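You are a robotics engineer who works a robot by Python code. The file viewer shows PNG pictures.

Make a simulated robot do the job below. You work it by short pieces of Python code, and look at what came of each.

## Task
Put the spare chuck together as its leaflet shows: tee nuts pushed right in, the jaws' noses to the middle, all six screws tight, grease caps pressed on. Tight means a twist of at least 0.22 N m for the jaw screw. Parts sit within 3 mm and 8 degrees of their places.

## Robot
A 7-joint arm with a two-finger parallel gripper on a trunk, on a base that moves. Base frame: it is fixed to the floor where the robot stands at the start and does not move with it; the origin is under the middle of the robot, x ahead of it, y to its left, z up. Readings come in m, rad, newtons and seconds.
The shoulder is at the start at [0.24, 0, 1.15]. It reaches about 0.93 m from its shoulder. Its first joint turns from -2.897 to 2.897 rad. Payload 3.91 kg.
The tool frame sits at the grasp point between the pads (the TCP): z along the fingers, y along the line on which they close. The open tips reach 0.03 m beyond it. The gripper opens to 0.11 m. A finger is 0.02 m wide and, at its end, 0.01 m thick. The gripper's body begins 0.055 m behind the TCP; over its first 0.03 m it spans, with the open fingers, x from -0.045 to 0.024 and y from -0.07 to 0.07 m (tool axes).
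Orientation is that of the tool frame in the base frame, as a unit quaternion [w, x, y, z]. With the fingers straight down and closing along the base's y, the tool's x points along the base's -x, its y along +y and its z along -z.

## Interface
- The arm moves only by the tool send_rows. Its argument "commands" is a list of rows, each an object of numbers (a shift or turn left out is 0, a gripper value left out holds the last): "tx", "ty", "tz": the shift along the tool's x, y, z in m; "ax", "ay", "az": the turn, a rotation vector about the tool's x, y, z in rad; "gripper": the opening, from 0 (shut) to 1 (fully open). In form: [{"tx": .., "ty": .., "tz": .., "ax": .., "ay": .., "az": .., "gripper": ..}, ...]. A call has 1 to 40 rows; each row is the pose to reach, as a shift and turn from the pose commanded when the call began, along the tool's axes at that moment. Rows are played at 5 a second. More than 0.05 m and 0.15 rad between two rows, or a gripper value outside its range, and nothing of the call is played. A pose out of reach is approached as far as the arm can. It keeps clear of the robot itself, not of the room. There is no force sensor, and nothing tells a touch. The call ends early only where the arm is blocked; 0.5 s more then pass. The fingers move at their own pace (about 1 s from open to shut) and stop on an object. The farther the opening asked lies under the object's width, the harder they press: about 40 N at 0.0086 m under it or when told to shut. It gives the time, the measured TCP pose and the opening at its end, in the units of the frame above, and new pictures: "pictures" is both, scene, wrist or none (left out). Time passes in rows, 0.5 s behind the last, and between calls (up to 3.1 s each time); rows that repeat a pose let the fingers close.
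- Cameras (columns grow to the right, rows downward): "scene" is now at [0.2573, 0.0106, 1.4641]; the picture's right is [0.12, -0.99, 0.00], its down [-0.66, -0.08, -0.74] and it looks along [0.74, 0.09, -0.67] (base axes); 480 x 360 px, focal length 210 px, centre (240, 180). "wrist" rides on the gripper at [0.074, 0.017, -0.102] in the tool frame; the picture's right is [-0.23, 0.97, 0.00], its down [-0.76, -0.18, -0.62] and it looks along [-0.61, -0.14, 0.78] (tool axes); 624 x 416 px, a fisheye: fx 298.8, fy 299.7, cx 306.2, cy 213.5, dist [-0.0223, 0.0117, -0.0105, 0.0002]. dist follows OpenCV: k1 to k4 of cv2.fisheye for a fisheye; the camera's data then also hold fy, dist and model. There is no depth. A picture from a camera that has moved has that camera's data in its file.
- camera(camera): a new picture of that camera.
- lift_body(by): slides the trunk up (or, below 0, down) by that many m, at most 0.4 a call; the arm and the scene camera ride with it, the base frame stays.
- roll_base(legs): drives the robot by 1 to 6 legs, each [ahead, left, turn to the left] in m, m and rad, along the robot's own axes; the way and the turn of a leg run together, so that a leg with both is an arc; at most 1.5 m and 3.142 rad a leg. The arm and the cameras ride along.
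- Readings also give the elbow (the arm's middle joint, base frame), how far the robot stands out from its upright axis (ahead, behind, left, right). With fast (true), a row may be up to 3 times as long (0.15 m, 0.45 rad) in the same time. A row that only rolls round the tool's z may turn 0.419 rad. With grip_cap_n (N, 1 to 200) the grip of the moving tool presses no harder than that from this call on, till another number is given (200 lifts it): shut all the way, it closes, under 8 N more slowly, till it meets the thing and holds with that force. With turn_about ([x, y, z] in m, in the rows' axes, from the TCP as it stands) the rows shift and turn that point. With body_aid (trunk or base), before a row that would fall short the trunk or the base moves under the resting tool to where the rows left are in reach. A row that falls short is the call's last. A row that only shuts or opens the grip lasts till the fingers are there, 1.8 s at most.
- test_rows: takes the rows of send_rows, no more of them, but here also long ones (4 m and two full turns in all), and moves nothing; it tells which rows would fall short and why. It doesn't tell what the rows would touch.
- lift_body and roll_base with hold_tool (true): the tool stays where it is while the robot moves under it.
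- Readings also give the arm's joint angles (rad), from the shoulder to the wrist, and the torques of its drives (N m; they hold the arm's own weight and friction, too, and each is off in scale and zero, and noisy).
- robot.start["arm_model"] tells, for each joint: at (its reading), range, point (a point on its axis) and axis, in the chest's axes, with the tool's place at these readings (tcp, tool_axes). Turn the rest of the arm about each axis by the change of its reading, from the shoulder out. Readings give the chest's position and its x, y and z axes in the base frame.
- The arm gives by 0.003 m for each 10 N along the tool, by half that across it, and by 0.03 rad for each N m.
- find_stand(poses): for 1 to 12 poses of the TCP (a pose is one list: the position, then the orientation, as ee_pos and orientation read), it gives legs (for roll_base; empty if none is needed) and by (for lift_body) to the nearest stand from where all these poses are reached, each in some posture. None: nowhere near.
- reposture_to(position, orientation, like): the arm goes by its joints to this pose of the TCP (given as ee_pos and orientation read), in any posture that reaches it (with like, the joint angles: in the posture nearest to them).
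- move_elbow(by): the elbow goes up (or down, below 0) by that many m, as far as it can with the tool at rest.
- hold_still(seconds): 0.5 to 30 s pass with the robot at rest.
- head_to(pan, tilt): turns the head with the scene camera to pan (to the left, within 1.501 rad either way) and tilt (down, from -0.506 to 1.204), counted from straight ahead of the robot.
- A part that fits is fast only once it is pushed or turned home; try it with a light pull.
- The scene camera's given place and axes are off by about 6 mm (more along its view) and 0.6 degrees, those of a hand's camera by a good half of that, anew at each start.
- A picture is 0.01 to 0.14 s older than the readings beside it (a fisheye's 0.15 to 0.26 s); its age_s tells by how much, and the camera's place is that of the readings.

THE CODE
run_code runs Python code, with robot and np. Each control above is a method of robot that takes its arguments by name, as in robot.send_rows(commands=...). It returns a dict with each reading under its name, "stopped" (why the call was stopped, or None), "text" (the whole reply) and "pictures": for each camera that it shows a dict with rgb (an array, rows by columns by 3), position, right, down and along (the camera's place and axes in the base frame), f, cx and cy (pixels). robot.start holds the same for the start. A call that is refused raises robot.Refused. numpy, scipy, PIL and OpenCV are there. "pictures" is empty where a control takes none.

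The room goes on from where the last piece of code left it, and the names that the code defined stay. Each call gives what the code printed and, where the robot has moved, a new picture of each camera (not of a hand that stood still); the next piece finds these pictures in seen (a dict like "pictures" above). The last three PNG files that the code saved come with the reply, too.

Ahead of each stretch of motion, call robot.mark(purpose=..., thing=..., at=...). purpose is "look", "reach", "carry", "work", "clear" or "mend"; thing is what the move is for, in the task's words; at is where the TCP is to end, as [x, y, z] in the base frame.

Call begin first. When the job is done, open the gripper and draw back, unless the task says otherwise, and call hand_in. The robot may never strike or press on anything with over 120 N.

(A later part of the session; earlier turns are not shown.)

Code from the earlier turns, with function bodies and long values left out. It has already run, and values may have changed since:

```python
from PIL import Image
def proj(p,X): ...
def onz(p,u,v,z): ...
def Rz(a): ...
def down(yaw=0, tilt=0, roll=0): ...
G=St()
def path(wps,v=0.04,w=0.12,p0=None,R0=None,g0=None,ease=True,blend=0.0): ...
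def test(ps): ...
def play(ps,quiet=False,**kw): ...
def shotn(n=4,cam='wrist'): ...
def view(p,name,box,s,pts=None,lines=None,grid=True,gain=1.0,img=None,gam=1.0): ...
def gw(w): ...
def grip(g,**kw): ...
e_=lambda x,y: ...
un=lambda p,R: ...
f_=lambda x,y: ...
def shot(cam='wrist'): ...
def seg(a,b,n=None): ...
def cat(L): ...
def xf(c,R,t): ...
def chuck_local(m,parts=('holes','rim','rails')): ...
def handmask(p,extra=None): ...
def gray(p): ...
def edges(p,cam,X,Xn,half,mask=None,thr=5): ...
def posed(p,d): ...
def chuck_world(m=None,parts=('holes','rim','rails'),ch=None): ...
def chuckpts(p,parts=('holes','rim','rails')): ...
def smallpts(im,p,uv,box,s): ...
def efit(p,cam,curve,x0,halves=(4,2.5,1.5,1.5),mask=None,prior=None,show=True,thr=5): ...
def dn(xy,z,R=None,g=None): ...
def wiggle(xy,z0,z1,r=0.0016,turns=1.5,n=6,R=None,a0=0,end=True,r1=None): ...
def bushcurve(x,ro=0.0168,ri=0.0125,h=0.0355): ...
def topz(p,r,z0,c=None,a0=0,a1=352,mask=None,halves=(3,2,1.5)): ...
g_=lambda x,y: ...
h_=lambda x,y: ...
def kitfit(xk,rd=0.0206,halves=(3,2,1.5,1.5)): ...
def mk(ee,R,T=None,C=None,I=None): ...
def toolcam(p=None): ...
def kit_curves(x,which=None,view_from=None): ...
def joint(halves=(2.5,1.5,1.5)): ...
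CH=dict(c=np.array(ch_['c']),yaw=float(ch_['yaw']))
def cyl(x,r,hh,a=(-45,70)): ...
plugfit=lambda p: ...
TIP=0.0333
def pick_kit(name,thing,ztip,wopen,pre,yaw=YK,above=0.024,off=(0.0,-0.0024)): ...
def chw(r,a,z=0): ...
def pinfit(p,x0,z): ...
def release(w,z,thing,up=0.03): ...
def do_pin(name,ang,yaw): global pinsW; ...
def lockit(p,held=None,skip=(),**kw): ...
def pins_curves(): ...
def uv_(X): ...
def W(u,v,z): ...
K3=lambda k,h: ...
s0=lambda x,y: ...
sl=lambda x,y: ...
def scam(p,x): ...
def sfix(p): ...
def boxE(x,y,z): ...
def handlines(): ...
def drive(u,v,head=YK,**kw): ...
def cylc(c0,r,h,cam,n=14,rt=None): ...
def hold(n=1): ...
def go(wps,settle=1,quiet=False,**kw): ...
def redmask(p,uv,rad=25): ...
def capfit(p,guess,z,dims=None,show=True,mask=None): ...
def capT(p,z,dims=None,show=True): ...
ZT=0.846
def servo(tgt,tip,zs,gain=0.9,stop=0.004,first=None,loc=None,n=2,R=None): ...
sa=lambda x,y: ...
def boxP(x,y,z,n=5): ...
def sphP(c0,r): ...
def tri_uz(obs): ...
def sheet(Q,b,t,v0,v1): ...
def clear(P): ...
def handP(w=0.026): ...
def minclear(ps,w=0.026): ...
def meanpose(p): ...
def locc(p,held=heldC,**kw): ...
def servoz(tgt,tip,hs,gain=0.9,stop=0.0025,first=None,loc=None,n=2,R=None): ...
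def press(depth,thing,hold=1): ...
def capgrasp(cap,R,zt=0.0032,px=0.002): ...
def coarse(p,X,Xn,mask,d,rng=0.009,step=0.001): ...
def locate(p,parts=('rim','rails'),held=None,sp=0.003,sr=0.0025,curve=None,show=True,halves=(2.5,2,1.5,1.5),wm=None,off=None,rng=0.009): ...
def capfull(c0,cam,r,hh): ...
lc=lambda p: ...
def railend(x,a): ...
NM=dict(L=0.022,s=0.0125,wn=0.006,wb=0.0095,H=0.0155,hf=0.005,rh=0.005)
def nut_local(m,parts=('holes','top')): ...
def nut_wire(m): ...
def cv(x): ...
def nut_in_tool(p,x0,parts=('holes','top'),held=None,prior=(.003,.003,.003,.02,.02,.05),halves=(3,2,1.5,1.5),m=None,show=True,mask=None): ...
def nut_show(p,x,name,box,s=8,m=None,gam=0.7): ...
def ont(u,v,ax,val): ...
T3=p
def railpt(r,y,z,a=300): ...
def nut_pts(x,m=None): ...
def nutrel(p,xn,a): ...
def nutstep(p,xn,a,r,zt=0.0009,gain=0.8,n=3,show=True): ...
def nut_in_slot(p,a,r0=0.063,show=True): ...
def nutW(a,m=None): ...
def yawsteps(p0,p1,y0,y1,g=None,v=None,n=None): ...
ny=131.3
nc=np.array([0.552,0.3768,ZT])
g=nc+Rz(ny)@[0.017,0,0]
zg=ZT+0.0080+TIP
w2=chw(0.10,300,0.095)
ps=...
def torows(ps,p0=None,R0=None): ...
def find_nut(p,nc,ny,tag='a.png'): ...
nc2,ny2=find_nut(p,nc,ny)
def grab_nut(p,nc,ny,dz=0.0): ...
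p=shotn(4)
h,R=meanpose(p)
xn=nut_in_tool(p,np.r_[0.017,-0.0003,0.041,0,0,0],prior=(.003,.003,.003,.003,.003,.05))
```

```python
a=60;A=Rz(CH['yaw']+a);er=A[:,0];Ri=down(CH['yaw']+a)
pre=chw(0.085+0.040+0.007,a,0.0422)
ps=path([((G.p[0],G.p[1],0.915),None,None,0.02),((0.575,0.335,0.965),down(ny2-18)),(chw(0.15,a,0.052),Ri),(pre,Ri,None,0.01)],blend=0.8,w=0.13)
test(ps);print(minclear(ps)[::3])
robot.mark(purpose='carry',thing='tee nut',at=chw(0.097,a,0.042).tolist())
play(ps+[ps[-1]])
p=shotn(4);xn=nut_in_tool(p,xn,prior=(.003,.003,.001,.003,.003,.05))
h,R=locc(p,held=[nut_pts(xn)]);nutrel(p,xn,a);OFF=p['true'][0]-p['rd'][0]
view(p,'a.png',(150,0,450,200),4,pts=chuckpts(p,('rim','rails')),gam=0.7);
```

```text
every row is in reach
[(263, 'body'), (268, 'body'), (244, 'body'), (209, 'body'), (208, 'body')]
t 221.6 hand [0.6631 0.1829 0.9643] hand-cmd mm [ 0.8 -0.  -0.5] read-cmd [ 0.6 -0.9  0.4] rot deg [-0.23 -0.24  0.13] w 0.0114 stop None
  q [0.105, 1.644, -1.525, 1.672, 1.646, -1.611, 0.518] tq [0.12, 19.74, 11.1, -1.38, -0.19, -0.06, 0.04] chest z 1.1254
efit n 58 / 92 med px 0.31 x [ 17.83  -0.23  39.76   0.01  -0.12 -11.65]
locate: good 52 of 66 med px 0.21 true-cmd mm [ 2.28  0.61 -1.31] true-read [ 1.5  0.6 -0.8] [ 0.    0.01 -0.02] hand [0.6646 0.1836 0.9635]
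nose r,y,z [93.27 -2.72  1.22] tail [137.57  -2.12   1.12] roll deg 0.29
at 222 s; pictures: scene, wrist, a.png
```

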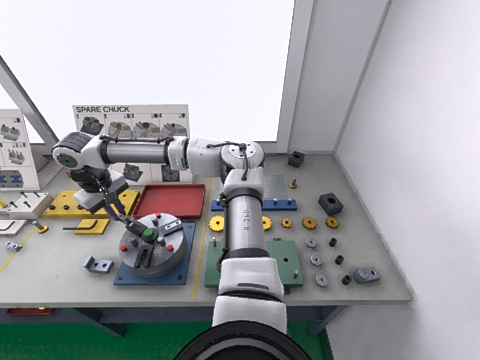

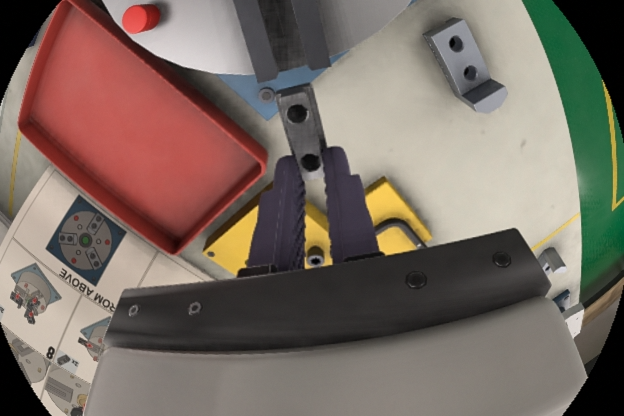

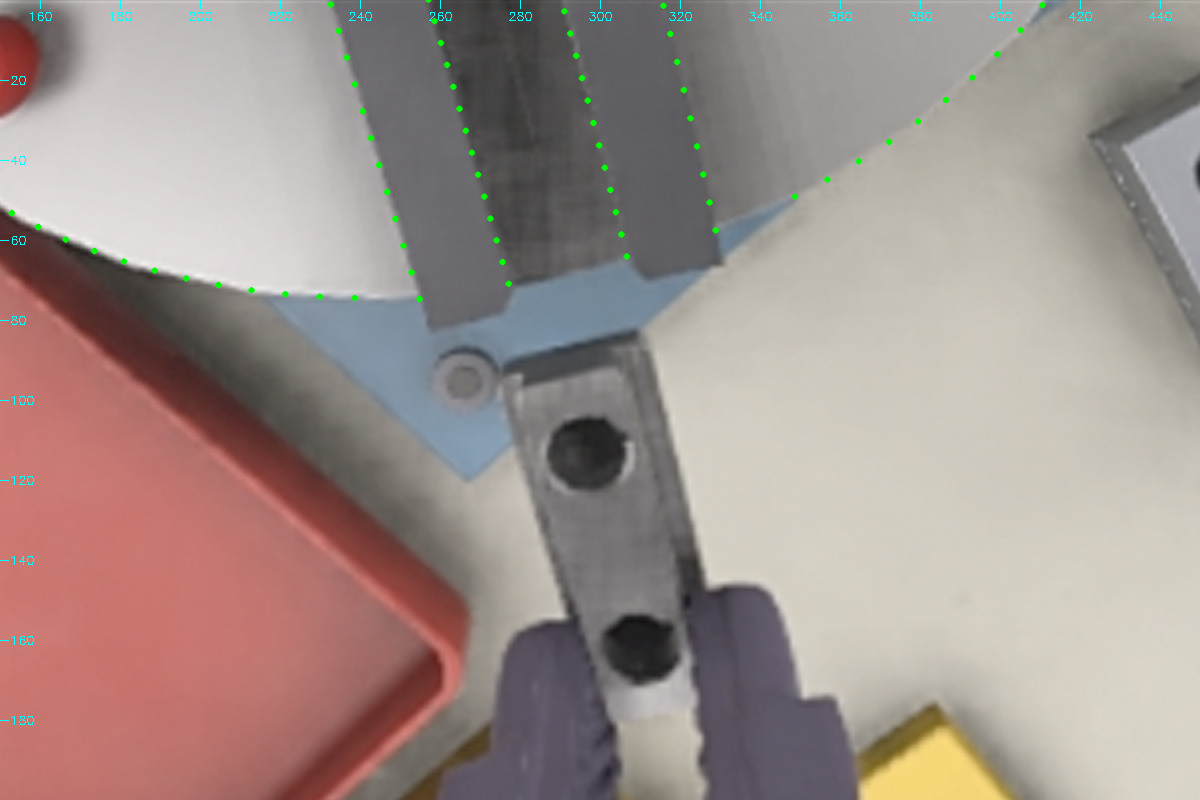

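```python
def nutstep(p,xn,a,r,zt=0.0009,gain=0.9,n=3,zn=None):
    nose,tail=nutrel(p,xn,a);A=Rz(CH['yaw']+a)
    d=A@np.array([r-nose[0],-gain*nose[1],gain*(zt-nose[2])]);k=max(1,int(np.ceil(np.linalg.norm(d)/0.005)));p0=G.p.copy()
    rr=play([(p0+d*min(1,(i+1)/k),G.R,G.g) for i in range(k+1)],quiet=True)
    p=shotn(n);xn=nut_in_tool(p,xn,prior=(.003,.003,.0001,.001,.001,.05),parts=('holes','top'));locc(p,held=[nut_pts(xn)],off=OFF)
    print('lag (r,y,z)',np.round(A.T@(p['true'][0]-G.p)*1e3,2),'tq',rr['joint torques'],rr['stopped']);p['nose'],p['tail']=nutrel(p,xn,a)
    return p,xn
xn[2]=0.0406;xn=nut_in_tool(p,xn,prior=(.003,.003,.0001,.001,.001,.05))
p,xn=nutstep(p,xn,a,0.0868)
if abs(p['nose'][1])<0.0008 and abs(p['nose'][2]-0.0009)<0.0007:
    p,xn=nutstep(p,xn,a,0.081)
view(p,'a.png',(230,30,380,190),7,gam=0.7);
```

```text
efit n 57 / 92 med px 0.38 x [ 17.56  -0.33  40.58   0.02  -0.19 -15.21]
nose r,y,z [93.54 -2.9   0.4 ] tail [137.83  -2.14   0.3 ] roll deg 0.29
efit n 55 / 92 med px 0.3 x [ 17.6   -0.31  40.57   0.02  -0.21 -12.05]
locate: good 68 of 77 med px 0.2 true-cmd mm [ 2.53  1.32 -1.56] true-read [0.4 0.5 0. ] [-0.   -0.   -0.01] hand [0.6601 0.1788 0.9637]
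lag (r,y,z) [ 2.09 -1.94 -1.56] tq [0.83, 19.19, 10.89, -1.01, -0.2, 0.02, 0.01] None
nose r,y,z [87.52 -0.11  0.59] tail [131.81   0.55   0.51] roll deg 0.11
nose r,y,z [87.52 -0.11  0.59] tail [131.81   0.55   0.51] roll deg 0.11
efit n 54 / 92 med px 0.31 x [17.61 -0.56 40.57  0.03 -0.22 -0.24]
locate: good 75 of 87 med px 0.21 true-cmd mm [ 2.72  1.83 -1.14] true-read [ 1.1 -0.3  0. ] [-0.02 -0.01  0.01] hand [0.658  0.1732 0.9644]
lag (r,y,z) [ 2.63 -1.96 -1.14] tq [0.38, 19.19, 10.75, -1.27, -0.14, -0.12, 0.05] None
nose r,y,z [81.57 -0.06  1.26] tail [125.87   0.08   1.22] roll deg 0.18
at 223 s; pictures: scene, wrist, a.png
```

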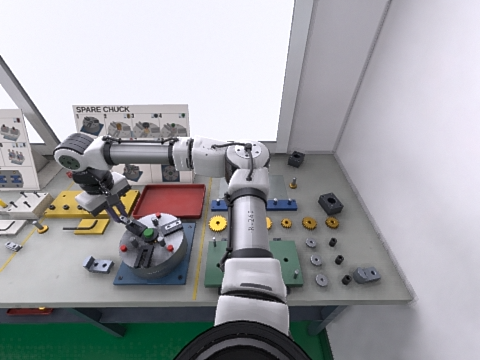

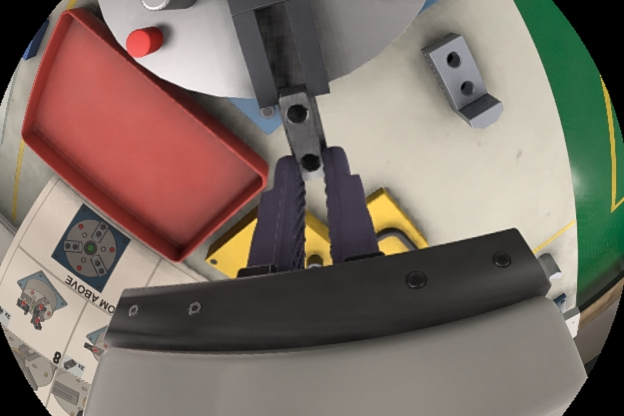

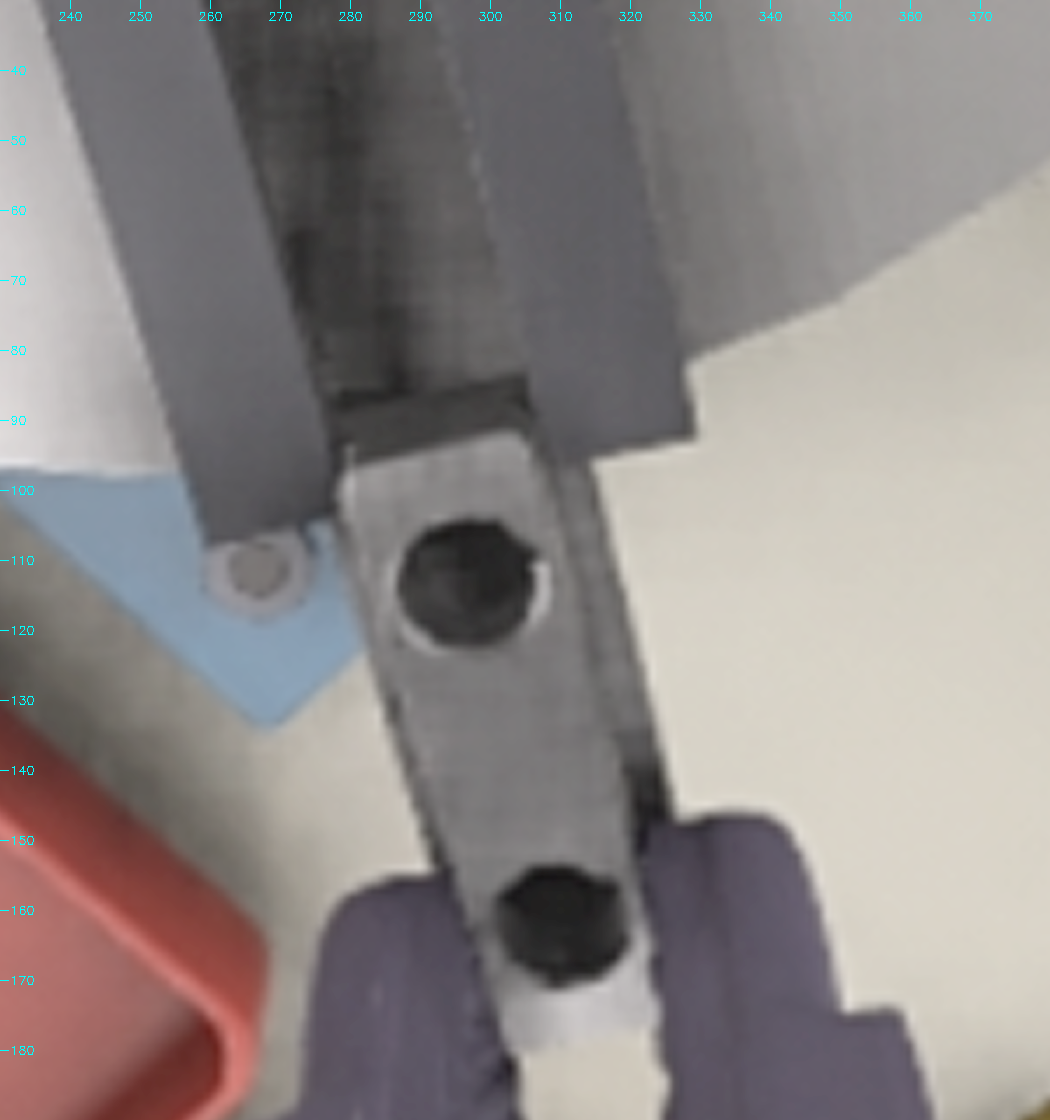

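```python
def nut_home(p,xn,a):
    A=Rz(CH['yaw']+a);er=A[:,0]
    p,xn=nutstep(p,xn,a,0.056,zt=0.0008)
    if p['nose'][0]>0.0605: print('not far enough');return p
    lag=(A.T@(p['true'][0]-G.p))[0]
    robot.mark(purpose='work',thing='tee nut',at=chw(0.094,a,0.040).tolist())
    grip(gw(0.022),quiet=True)
    rc=(A.T@(G.p-CH['c']))[0];back=p['tail'][0]+0.0105+0.0055-rc-max(lag-0.003,0)
    q=G.p+er*back+[0,0,-0.002]
    play(path([(q,None,None,0.012)])+[(q,G.R,G.g)],quiet=True)
    p2=shotn(2);locc(p2,held=None,off=OFF);hr=(A.T@(p2['true'][0]-CH['c']))[0];print('hand r',hr,'tail',p['tail'][0])
    if hr<p['tail'][0]+0.0108: print('too close');return p2
    grip(0.0,quiet=True)
    rc=(A.T@(G.p-CH['c']))[0];q=G.p+er*(0.0938-lag-0.0015-rc)
    play(path([(q+er*0.004,None,None,0.008),(q,None,None,0.004)])+[(q,G.R,G.g)])
    p=shotn(4);locc(p,held=None,off=OFF);print('hand r,y,z',A.T@(p['true'][0]-CH['c'])*1e3);nut_in_slot(p,a)
    return p
p=nut_home(p,xn,a)
view(p,'a.png',(230,20,380,190),6,gam=0.7);
```

```text
nose r,y,z [81.57 -0.06  1.26] tail [125.87   0.08   1.22] roll deg 0.18
efit n 56 / 92 med px 0.3 x [17.57 -0.57 40.57  0.03 -0.22 -5.4 ]
locate: good 78 of 96 med px 0.2 true-cmd mm [ 2.49 -0.38 -0.58] true-read [ 0.6 -2.6  0.7] [ 0.    0.01 -0.02] hand [0.6492 0.1469 0.9646]
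lag (r,y,z) [ 0.47 -2.47 -0.58] tq [2.53, 17.48, 9.27, -0.76, -0.24, -0.84, 0.03] None
nose r,y,z [53.95 -0.46  1.33] tail [98.25 -0.23  1.37] roll deg 0.09
locate: good 77 of 110 med px 0.29 true-cmd mm [ 2.03 -5.45 -2.03] true-read [-0.8 -6.2  0.3] [-0.    0.02 -0.03] hand [0.6558 0.1617 0.9611]
hand r 0.10979356817751049 tail 0.09825320592038096
t 228.6 hand [0.6478 0.1483 0.962 ] hand-cmd mm [ 1.5  2.3 -1.2] read-cmd [1.8 2.1 0.8] rot deg [ 0.11 -0.21 -0.03] w 0.0 stop None
  q [0.202, 1.646, -1.51, 1.82, 1.655, -1.609, 0.574] tq [1.89, 17.37, 9.9, 0.46, 0.47, -1.14, 0.04] chest z 1.1224
locate: good 78 of 122 med px 0.29 true-cmd mm [ 2.8   0.35 -1.13] true-read [-0.2 -2.6  0.8] [-0.    0.    0.02] hand [0.6491 0.1464 0.962 ]
hand r,y,z [93.0993  0.239  39.3886]
efit n 39 / 48 med px 0.3 x [63.05 -0.23  0.11]
nut centre r 63.05 nose 40.9
at 229 s; pictures: scene, wrist, a.png
```

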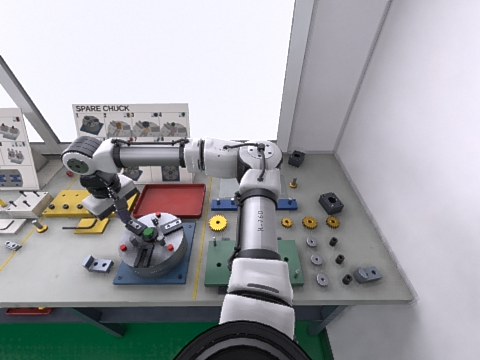

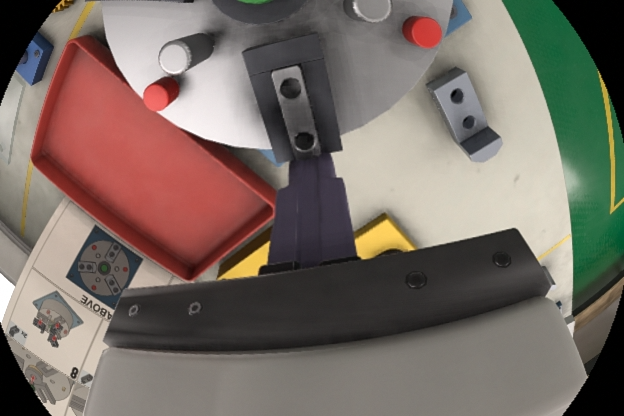

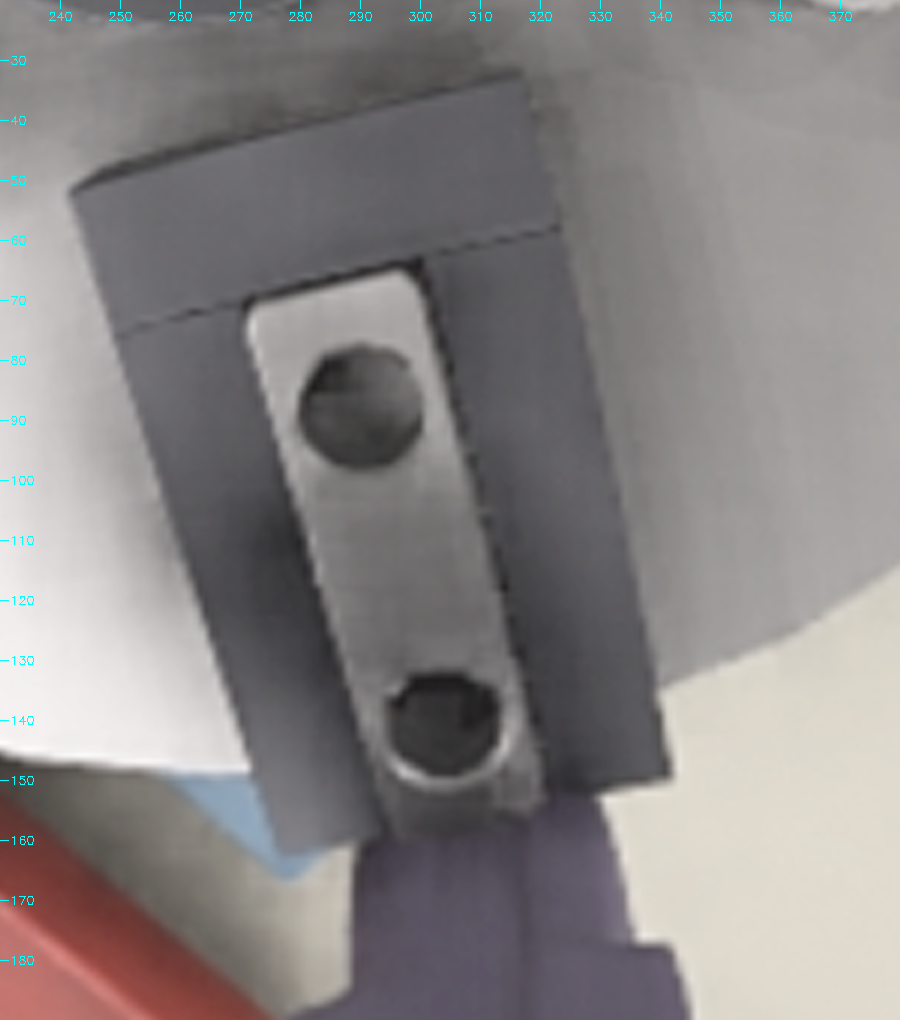

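```python
w1=chw(0.108,60,0.048);w2=chw(0.135,60,0.085)
robot.mark(purpose='clear',thing='tee nut',at=w2.tolist())
play(path([(w1,None,None,0.015),(w2,down(CH['yaw']+64),gw(0.02),0.025)],blend=0.6),quiet=True)
ny=82.3;nc=np.array([0.5548,0.5029,ZT]);g=nc+Rz(ny)@[0.017,0,0];zg=ZT+0.0082+TIP
robot.mark(purpose='reach',thing='tee nut',at=[g[0],g[1],zg])
drive(-0.04,-0.08)
print(G.p,uv_(G.p))
ps=path([((g[0],g[1]-0.02,0.98),down(ny-2),gw(0.028)),((*g[:2],zg+0.055),down(ny),gw(0.028),0.03),((*g[:2],zg+0.028),down(ny),gw(0.028),0.015)],w=0.14,blend=0.7)
ps2=path([((*g[:2],zg),down(ny))],p0=ps[-1][0],R0=ps[-1][1]);test(ps+ps2);print(minclear(ps)[::3])
S=sfix(shot('scene'));view(S,'sc.png',(0,100,320,340),4,pts=[proj(S,nc+[0,0,0.013]),proj(S,CH['c']+[0,0,0.031])]);
```

```text
base [-0.0214, -0.0868, 0.188] uv [-0.037 -0.081  0.   ] stop None stands out [0.698, 0.34, 0.406, 0.34]
[0.5366 0.3864 1.0064] [0.5985 0.2811 1.0064]
every row is in reach
[(297, 'body'), (245, 'body'), (212, 'body')]
at 232 s; pictures: scene, wrist, sc.png
```

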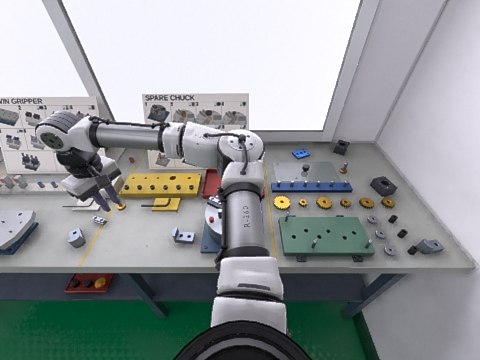

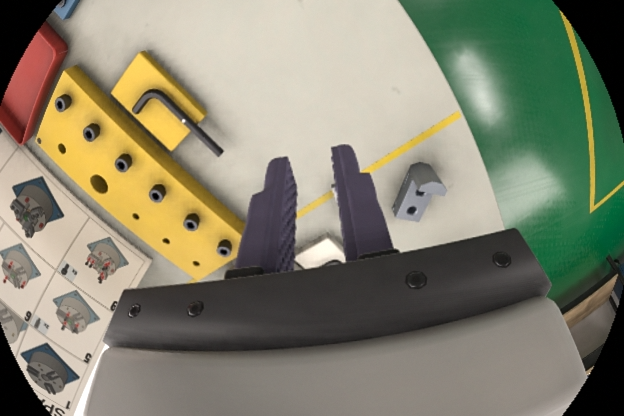

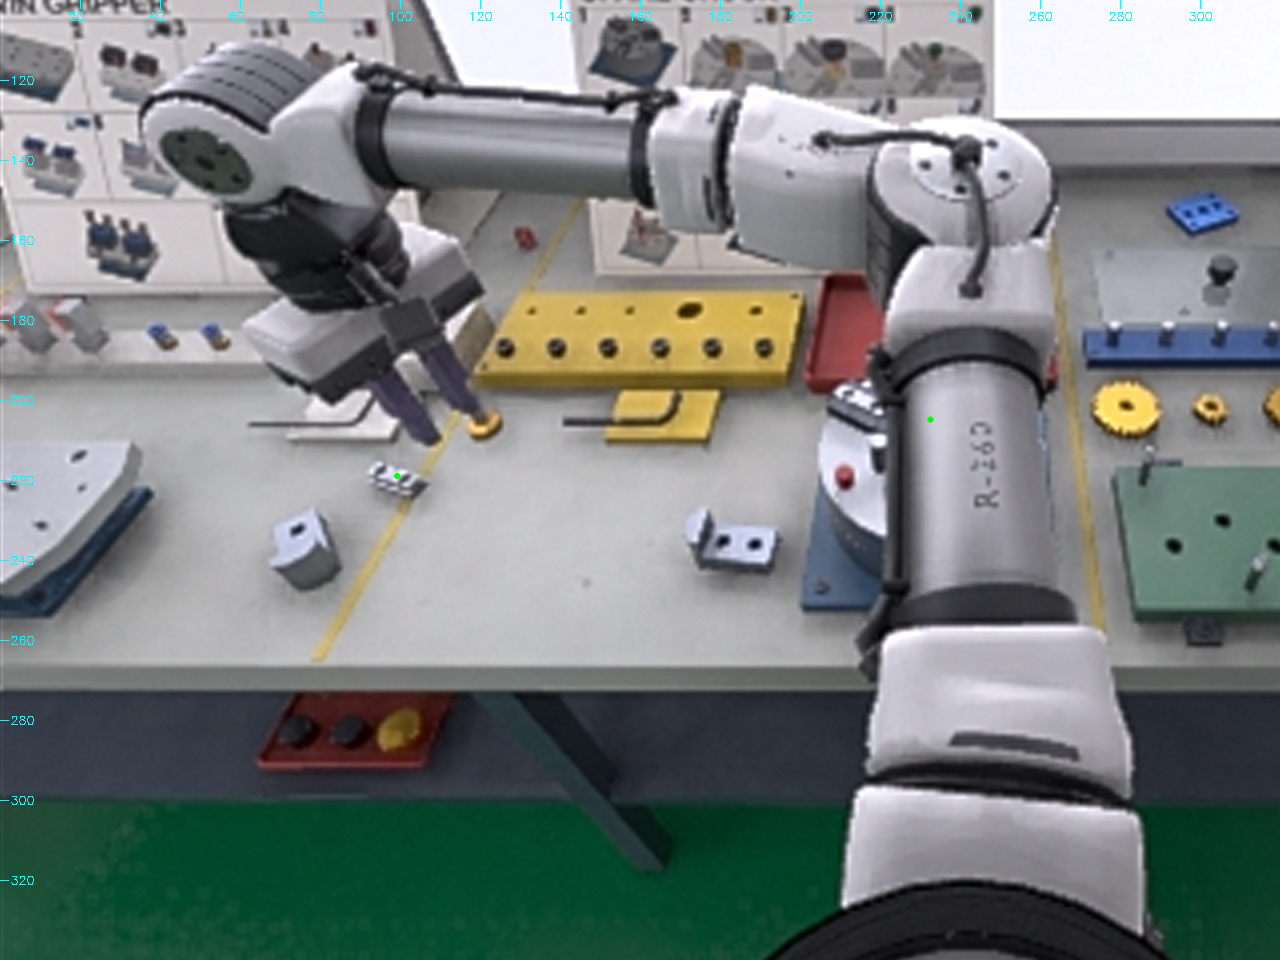

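```python
PJ=shotn(3);meanpose(PJ)
play(ps+[ps[-1]])
p=shotn(3);nc2,ny2=find_nut(p,nc,ny,'b.png');PJ2=p
```

```text
t 234.6 hand [0.5576 0.52   0.9142] hand-cmd mm [ 0.5  0.3 -1.3] read-cmd [-1.8  0.1 -1.1] rot deg [-0.08 -0.15  0.1 ] w 0.0278 stop None
  q [-0.302, 1.593, -1.593, 1.061, 1.599, -1.562, 0.117] tq [0.69, 24.55, 9.3, -0.51, -0.17, -0.07, 0.04] chest z 1.1151
efit n 89 / 92 med px 0.22 x [555.5  503.28 846.58  81.98]
at 235 s; pictures: scene, wrist, b.png
```

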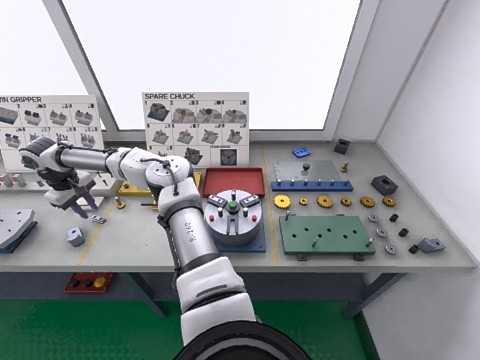

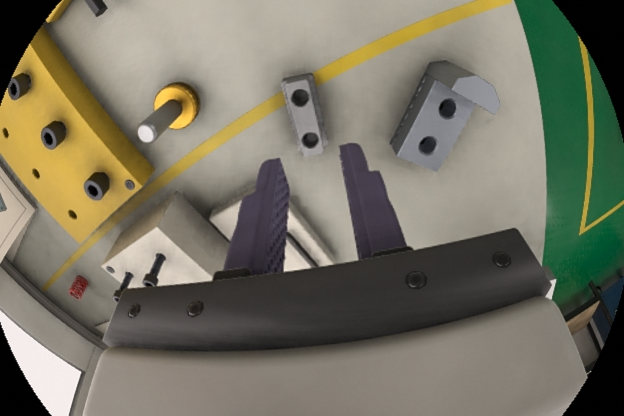

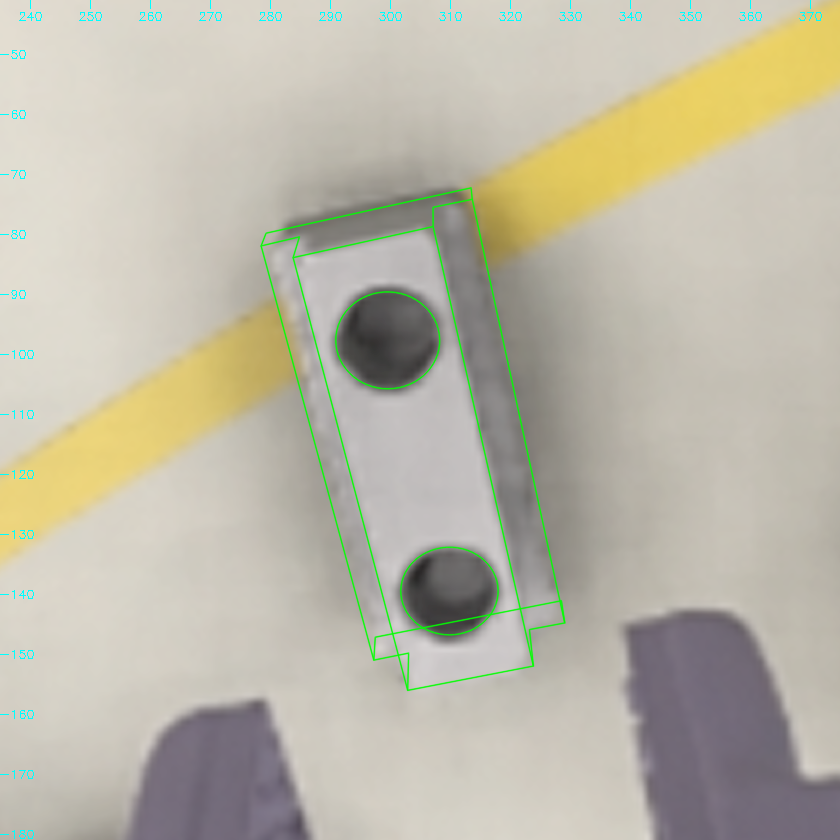

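```python
g=nc2+Rz(ny2)@[0.0175,0,0];off=p['true'][0]-G.p;zg=0.8887;xy=g[:2]-off[:2]*0.7;Rg=down(ny2)
go([((*xy,zg+0.012),Rg,gw(0.026)),((*xy,zg),Rg,gw(0.026),0.008)],v=0.012,quiet=True)
p=shotn(3);h,R=meanpose(p);x0=np.r_[R.T@(nc2-h),0,0,0];print('expected',x0[:3]*1e3,'table by readings',(h[2]-ZT)*1e3)
xn=nut_in_tool(p,x0,prior=(.003,.003,.003,.003,.003,.05),halves=(4,3,2,1.5))
if 0.039<xn[2]<0.0435 and 0.0145<xn[0]<0.020 and abs(xn[1])<0.0025:
    grip(0.0);p=shotn(4);xn=nut_in_tool(p,xn,prior=(.003,.003,.003,.003,.003,.05));h,R=meanpose(p);print((h[2]-ZT)*1e3)
    nut_in_tool(p,xn,prior=(.003,.003,.003,.003,.003,.05),parts=('holes',))
else: print('NOT CLOSED')
nut_show(p,xn,'a.png',(250,70,370,200));PJ3=p
a=180;A=Rz(CH['yaw']+a);er=A[:,0];Ri=down(CH['yaw']+a)
pre=chw(0.085+0.040+0.007,a,0.0425)
w1=np.array([G.p[0],G.p[1],0.925]);w2=np.array([0.535,0.44,0.972]);w3=chw(0.155,a,0.054)+[0,0.02,0]
ps=path([(w1,None,None,0.02),(w2,down(ny2+15))]+yawsteps(w2,w3,ny2+15,CH['yaw']+a-3)+[(pre+er*0.01,Ri,None,0.02),(pre,Ri,None,0.01)],blend=0.8,w=0.13)
ps2=path([(chw(0.092,a,0.040),Ri)],p0=pre,R0=Ri);test(ps+ps2);print(len(ps))
print([round(np.linalg.norm(q[0][:2]-CH['c'][:2]),3) for q in ps])
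```

```text
expected [17.3388 -0.8723 41.4562] table by readings 41.99818156931556
efit n 89 / 92 med px 0.31 x [17.37 -0.16 41.78 -0.07 -0.82 -1.71]
t 236.4 hand [0.5558 0.522  0.8873] hand-cmd mm [-1.9  1.5 -1.4] read-cmd [ 0.2  0.9 -0.3] rot deg [-0.12  0.03 -0.14] w 0.0113 stop None
  q [-0.309, 1.552, -1.602, 1.047, 1.571, -1.536, 0.119] tq [0.9, 25.05, 9.54, -0.55, -0.21, -0.01, 0.04] chest z 1.1151
efit n 56 / 92 med px 0.32 x [18.48 -0.3  39.85 -0.14 -1.52 16.7 ]
42.319200858270456
efit n 33 / 48 med px 0.17 x [19.11 -0.17 38.33 -0.14 -1.82 32.08]
every row is in reach
20
[np.float64(0.466), np.float64(0.463), np.float64(0.445), np.float64(0.415), np.float64(0.385), np.float64(0.356), np.float64(0.327), np.float64(0.299), np.float64(0.272), np.float64(0.246), np.float64(0.221), np.float64(0.199), np.float64(0.179), np.float64(0.163), np.float64(0.153), np.float64(0.149), np.float64(0.149), np.float64(0.146), np.float64(0.137), np.float64(0.132)]
at 236 s; pictures: scene, wrist, a.png
```

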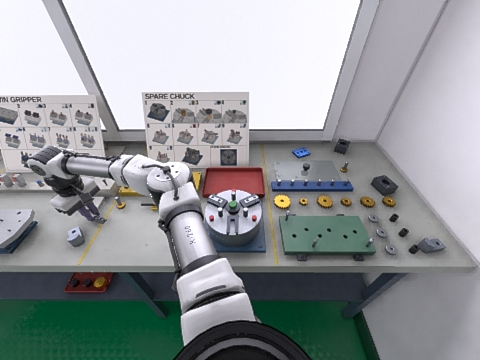

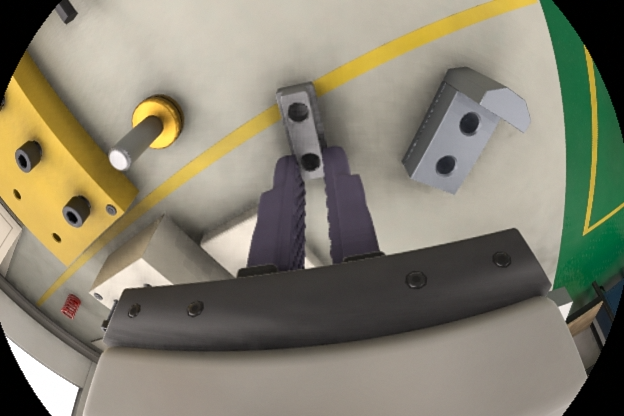

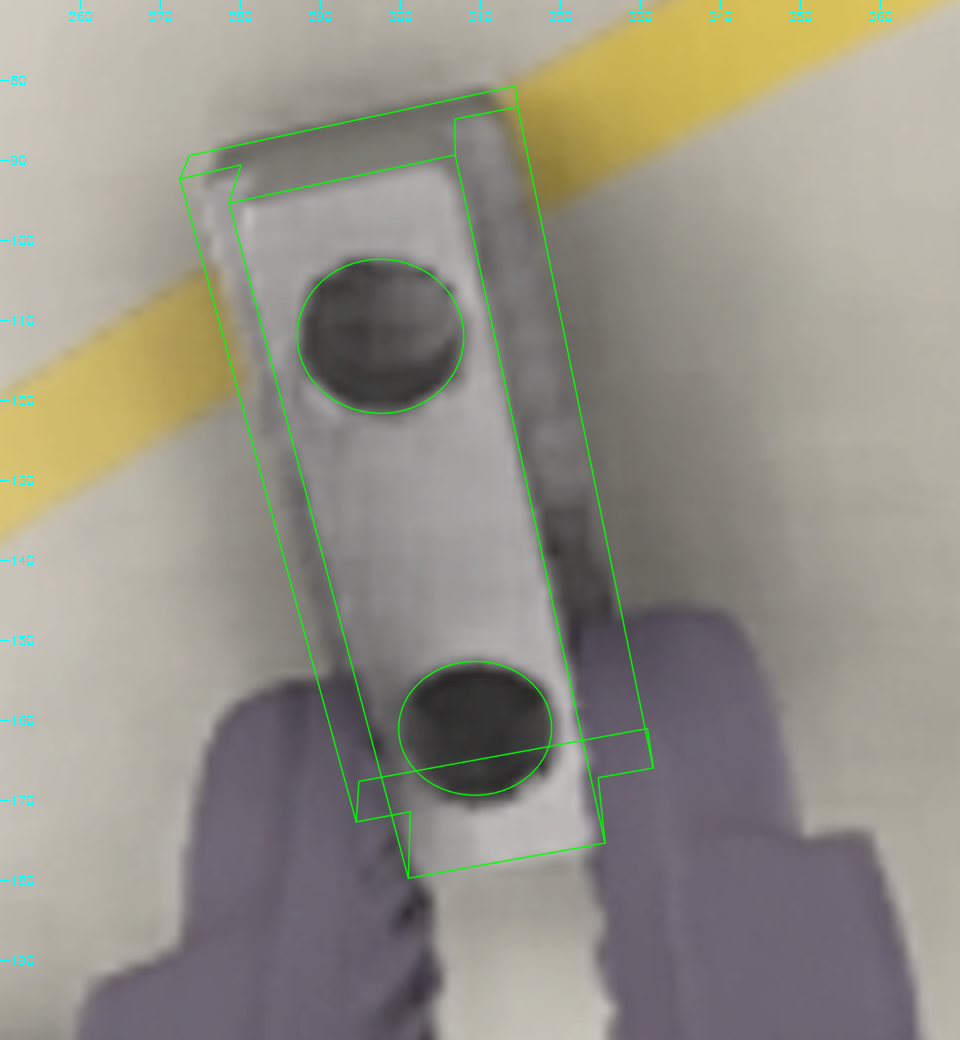

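```python
robot.mark(purpose='carry',thing='tee nut',at=chw(0.096,a,0.042).tolist())
play(ps+[ps[-1]])
xn[2]=0.0408
p=shotn(4);xn=nut_in_tool(p,xn,prior=(.003,.003,.0001,.001,.001,.05))
h,R=locc(p,held=[nut_pts(xn)]);nutrel(p,xn,a);OFF=p['true'][0]-p['rd'][0]
view(p,'a.png',(150,0,450,200),4,pts=chuckpts(p,('rim','rails')),gam=0.7);
```

```text
t 240.8 hand [0.4887 0.0357 0.9651] hand-cmd mm [ 0.3  1.2 -0. ] read-cmd [-0.   1.1  2.2] rot deg [-0.1   0.03 -0.06] w 0.0113 stop None
  q [1.175, 1.485, -1.48, 2.525, 1.597, -1.695, -1.784] tq [0.55, 13.79, 8.49, -0.63, -0.35, 0.03, 0.09] chest z 1.1542
efit n 59 / 92 med px 0.21 x [18.34 -0.42 40.79 -0.15 -1.59 14.06]
locate: good 54 of 60 med px 0.2 true-cmd mm [ 1.45 -0.66 -0.51] true-read [ 1.1 -1.9 -0.5] [0.02 0.   0.04] hand [0.4899 0.0338 0.9646]
nose r,y,z [90.24  0.87  1.13] tail [134.53   0.23   1.24] roll deg -0.09
at 241 s; pictures: scene, wrist, a.png
```

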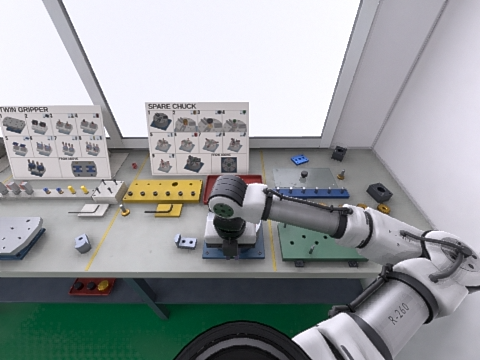

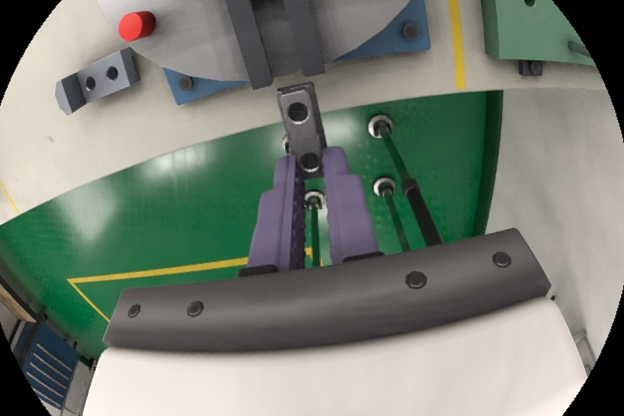

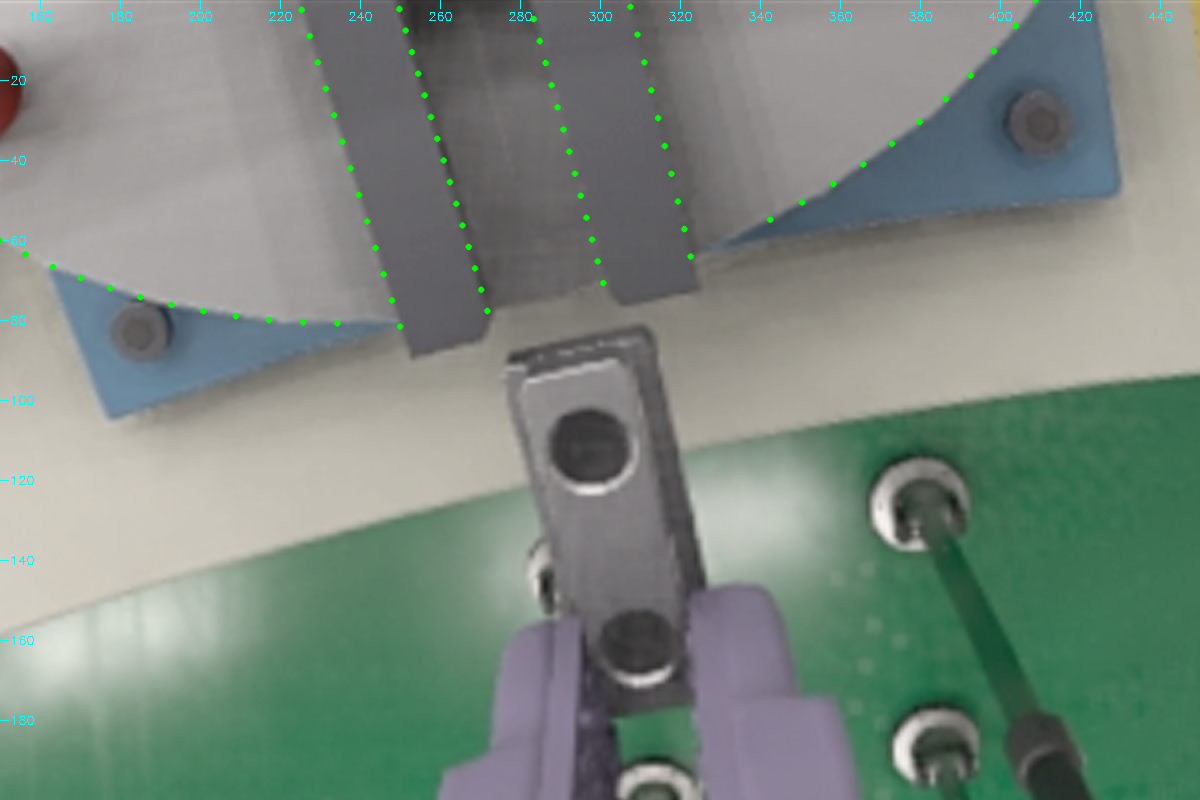

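```python
p,xn=nutstep(p,xn,a,0.081,gain=1.0)
if p['nose'][0]<0.0838:
    p=nut_home(p,xn,a)
view(p,'a.png',(230,20,380,190),6,gam=0.7);
```

```text
nose r,y,z [90.24  0.87  1.13] tail [134.53   0.23   1.24] roll deg -0.09
efit n 59 / 92 med px 0.21 x [18.35 -0.38 40.78 -0.16 -1.67  9.62]
locate: good 58 of 67 med px 0.2 true-cmd mm [-1.13 -1.5  -0.23] true-read [-0.8 -1.5 -0.1] [0.   0.   0.01] hand [0.4962 0.0355 0.9647]
lag (r,y,z) [ 1.38  1.27 -0.23] tq [0.73, 13.23, 8.67, -0.21, -0.34, 0.05, 0.03] None
nose r,y,z [83.64  0.34  1.22] tail [127.94  -0.15   1.3 ] roll deg -0.08
nose r,y,z [83.64  0.34  1.22] tail [127.94  -0.15   1.3 ] roll deg -0.08
efit n 60 / 92 med px 0.21 x [18.35 -0.36 40.76 -0.16 -1.76  7.86]
locate: good 69 of 84 med px 0.26 true-cmd mm [-1.36 -1.14 -0.81] true-read [-0.6  0.4 -1. ] [ 0.03 -0.01  0.02] hand [0.5231 0.0412 0.9637]
lag (r,y,z) [ 1.55  0.87 -0.81] tq [0.62, 13.31, 8.13, -0.52, -0.56, 0.19, 0.02] None
nose r,y,z [56.08 -0.36  0.37] tail [100.38  -0.8    0.35] roll deg -0.07
locate: good 65 of 98 med px 0.3 true-cmd mm [ 4.15  0.52 -2.14] true-read [4.9 1.  0.2] [ 0.03 -0.    0.05] hand [0.5077 0.039  0.9604]
hand r 0.1121971933292713 tail 0.10037562235181169
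t 246.9 hand [0.5224 0.0448 0.9606] hand-cmd mm [-6.3  1.7 -1.9] read-cmd [-6.1  1.   0.3] rot deg [-0.09  0.46  0.14] w 0.0 stop None
  q [1.122, 1.473, -1.492, 2.409, 1.573, -1.7, -1.852] tq [0.9, 15.21, 11.35, -4.46, -3.14, 0.58, 0.06] chest z 1.1544
locate: good 86 of 109 med px 0.26 true-cmd mm [-1.91 -0.23 -1.55] true-read [ 3.3 -0.1  0.9] [ 0.    0.01 -0.01] hand [0.5268 0.0429 0.961 ]
hand r,y,z [92.6772 -1.2932 38.3455]
efit n 37 / 48 med px 0.28 x [62.1   0.09  2.76]
nut centre r 62.1 nose 39.95
at 247 s; pictures: scene, wrist, a.png
```

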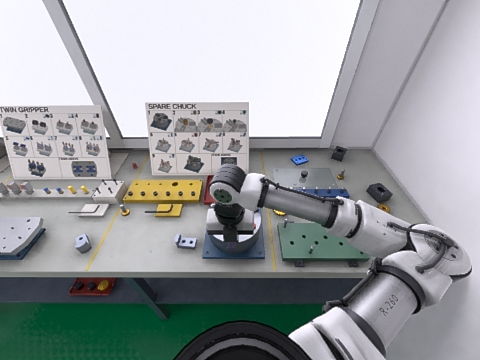

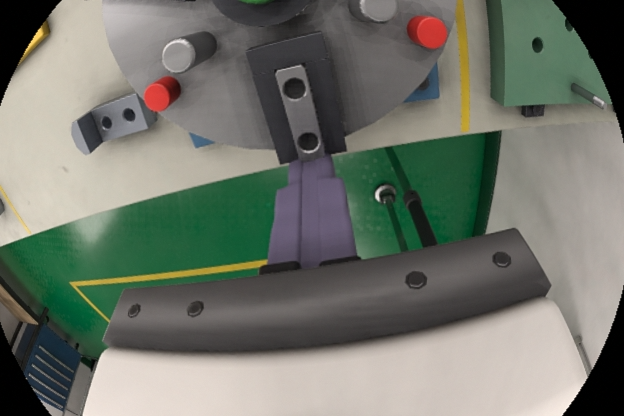

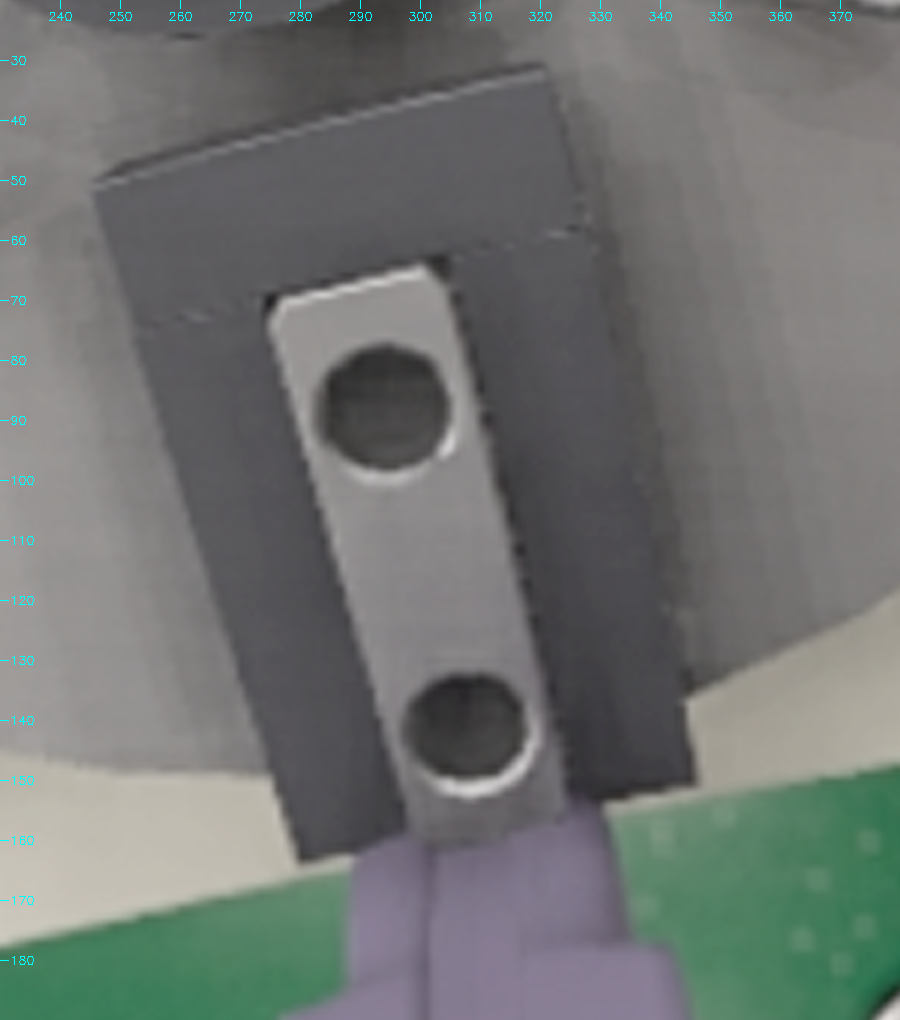

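```python
PN3=p
j1c=np.array([0.5466,0.198,0.86]);j2c=W(0.563,0.425,0.86)
def best(c,n=8):
    L=[]
    for p in G.pics:
        if p['cam']!='wrist' or 'position' not in p: continue
        uv=proj(p,c);d=c-p['position'];D=np.linalg.norm(d)
        if 25<uv[0]<600 and 25<uv[1]<240 and np.hypot(uv[0]-306,uv[1]-213)<290 and handmask(p)[int(uv[1]),int(uv[0])]==0: L.append((round(D,3),p['id'],uv.round(),np.round(d/D,2)))
    return sorted(L,key=lambda t:t[0])[:n]
for t in best(j1c,40): print(t)
print()
for t in best(j2c,10): print(t)
ims=[]
for p in(PJ,PJ2,PJ3):
    u,v=proj(p,j2c+[0,0,0.005]).round();k=80 if p is not PJ else 40;ims.append(view(p,None,(u-k,v-k,u+k,v+k),320/k,gam=0.8))
Image.fromarray(np.hstack(ims)).save('a.png')
```

```text
(np.float64(0.186), 6, array([117., 106.]), array([ 0.19, -0.59, -0.79]))
(np.float64(0.206), 5, array([139.,  93.]), array([ 0.17, -0.53, -0.83]))
(np.float64(0.21), 4, array([136.,  95.]), array([ 0.17, -0.53, -0.83]))
(np.float64(0.232), 122, array([462.,  62.]), array([-0.35,  0.34, -0.87]))
(np.float64(0.232), 123, array([458.,  70.]), array([-0.33,  0.36, -0.87]))
(np.float64(0.234), 124, array([458.,  77.]), array([-0.32,  0.38, -0.87]))
(np.float64(0.236), 126, array([462.,  92.]), array([-0.31,  0.43, -0.85]))
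(np.float64(0.241), 127, array([461., 112.]), array([-0.27,  0.48, -0.83]))
(np.float64(0.243), 125, array([459., 110.]), array([-0.27,  0.48, -0.84]))
(np.float64(0.248), 16, array([496.,  37.]), array([ 0.01,  0.56, -0.83]))
(np.float64(0.249), 14, array([496.,  42.]), array([ 0.02,  0.56, -0.83]))
(np.float64(0.25), 25, array([494.,  37.]), array([ 0.02,  0.56, -0.83]))
(np.float64(0.25), 26, array([493.,  38.]), array([ 0.02,  0.56, -0.83]))
(np.float64(0.252), 24, array([492.,  37.]), array([ 0.01,  0.55, -0.83]))
(np.float64(0.253), 13, array([492.,  38.]), array([ 0.02,  0.55, -0.84]))
(np.float64(0.253), 15, array([493.,  49.]), array([-0.04,  0.54, -0.84]))
(np.float64(0.255), 3, array([170.,  67.]), array([ 0.12, -0.43, -0.89]))
(np.float64(0.255), 11, array([491.,  36.]), array([ 0.01,  0.55, -0.84]))
(np.float64(0.256), 9, array([490.,  36.]), array([ 0.02,  0.54, -0.84]))
(np.float64(0.256), 10, array([491.,  36.]), array([ 0.01,  0.55, -0.84]))
(np.float64(0.257), 12, array([489.,  34.]), array([ 0.  ,  0.55, -0.84]))
(np.float64(0.257), 23, array([488.,  36.]), array([ 0.01,  0.55, -0.84]))
(np.float64(0.257), 35, array([489.,  34.]), array([ 0.01,  0.54, -0.84]))
(np.float64(0.257), 36, array([488.,  37.]), array([ 0.02,  0.54, -0.84]))
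(np.float64(0.258), 34, array([488.,  34.]), array([ 0.01,  0.54, -0.84]))
(np.float64(0.258), 136, array([106.,  97.]), array([-0.14,  0.62, -0.77]))
(np.float64(0.259), 33, array([486.,  34.]), array([ 0.01,  0.54, -0.84]))
(np.float64(0.259), 137, array([115., 116.]), array([-0.22,  0.6 , -0.77]))
(np.float64(0.261), 22, array([484.,  35.]), array([ 0.01,  0.53, -0.84]))
(np.float64(0.262), 32, array([484.,  33.]), array([ 0.01,  0.53, -0.85]))
(np.float64(0.262), 133, array([99., 76.]), array([-0.07,  0.63, -0.78]))
(np.float64(0.262), 134, array([102.,  83.]), array([-0.09,  0.62, -0.78]))
(np.float64(0.262), 135, array([115., 112.]), array([-0.19,  0.6 , -0.78]))
(np.float64(0.265), 37, array([480.,  33.]), array([ 0.02,  0.52, -0.85]))
(np.float64(0.266), 31, array([480.,  34.]), array([ 0.01,  0.52, -0.85]))
(np.float64(0.267), 21, array([480.,  34.]), array([ 0.01,  0.52, -0.85]))
(np.float64(0.271), 8, array([477.,  34.]), array([ 0.02,  0.52, -0.86]))
(np.float64(0.271), 30, array([477.,  31.]), array([ 0.01,  0.51, -0.86]))
(np.float64(0.276), 19, array([474.,  33.]), array([ 0.02,  0.51, -0.86]))
(np.float64(0.279), 29, array([473.,  30.]), array([ 0.01,  0.5 , -0.87]))

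(np.float64(0.157), 131, array([467., 124.]), array([-0.37,  0.45, -0.81]))
(np.float64(0.157), 132, array([466., 123.]), array([-0.37,  0.45, -0.81]))
(np.float64(0.18), 130, array([447., 108.]), array([-0.33,  0.4 , -0.86]))
(np.float64(0.225), 74, array([ 51., 206.]), array([-0.08, -0.85, -0.52]))
(np.float64(0.228), 75, array([ 55., 202.]), array([-0.08, -0.84, -0.53]))
(np.float64(0.245), 73, array([ 72., 183.]), array([-0.07, -0.8 , -0.6 ]))
(np.float64(0.32), 129, array([422., 189.]), array([-0.09,  0.63, -0.77]))
(np.float64(0.407), 87, array([276.,  52.]), array([-0.96, -0.07, -0.27]))
(np.float64(0.79), 97, array([583., 233.]), array([-0.67,  0.74, -0.11]))
(np.float64(0.792), 98, array([584., 237.]), array([-0.67,  0.74, -0.1 ]))
at 247 s; pictures: a.png
```

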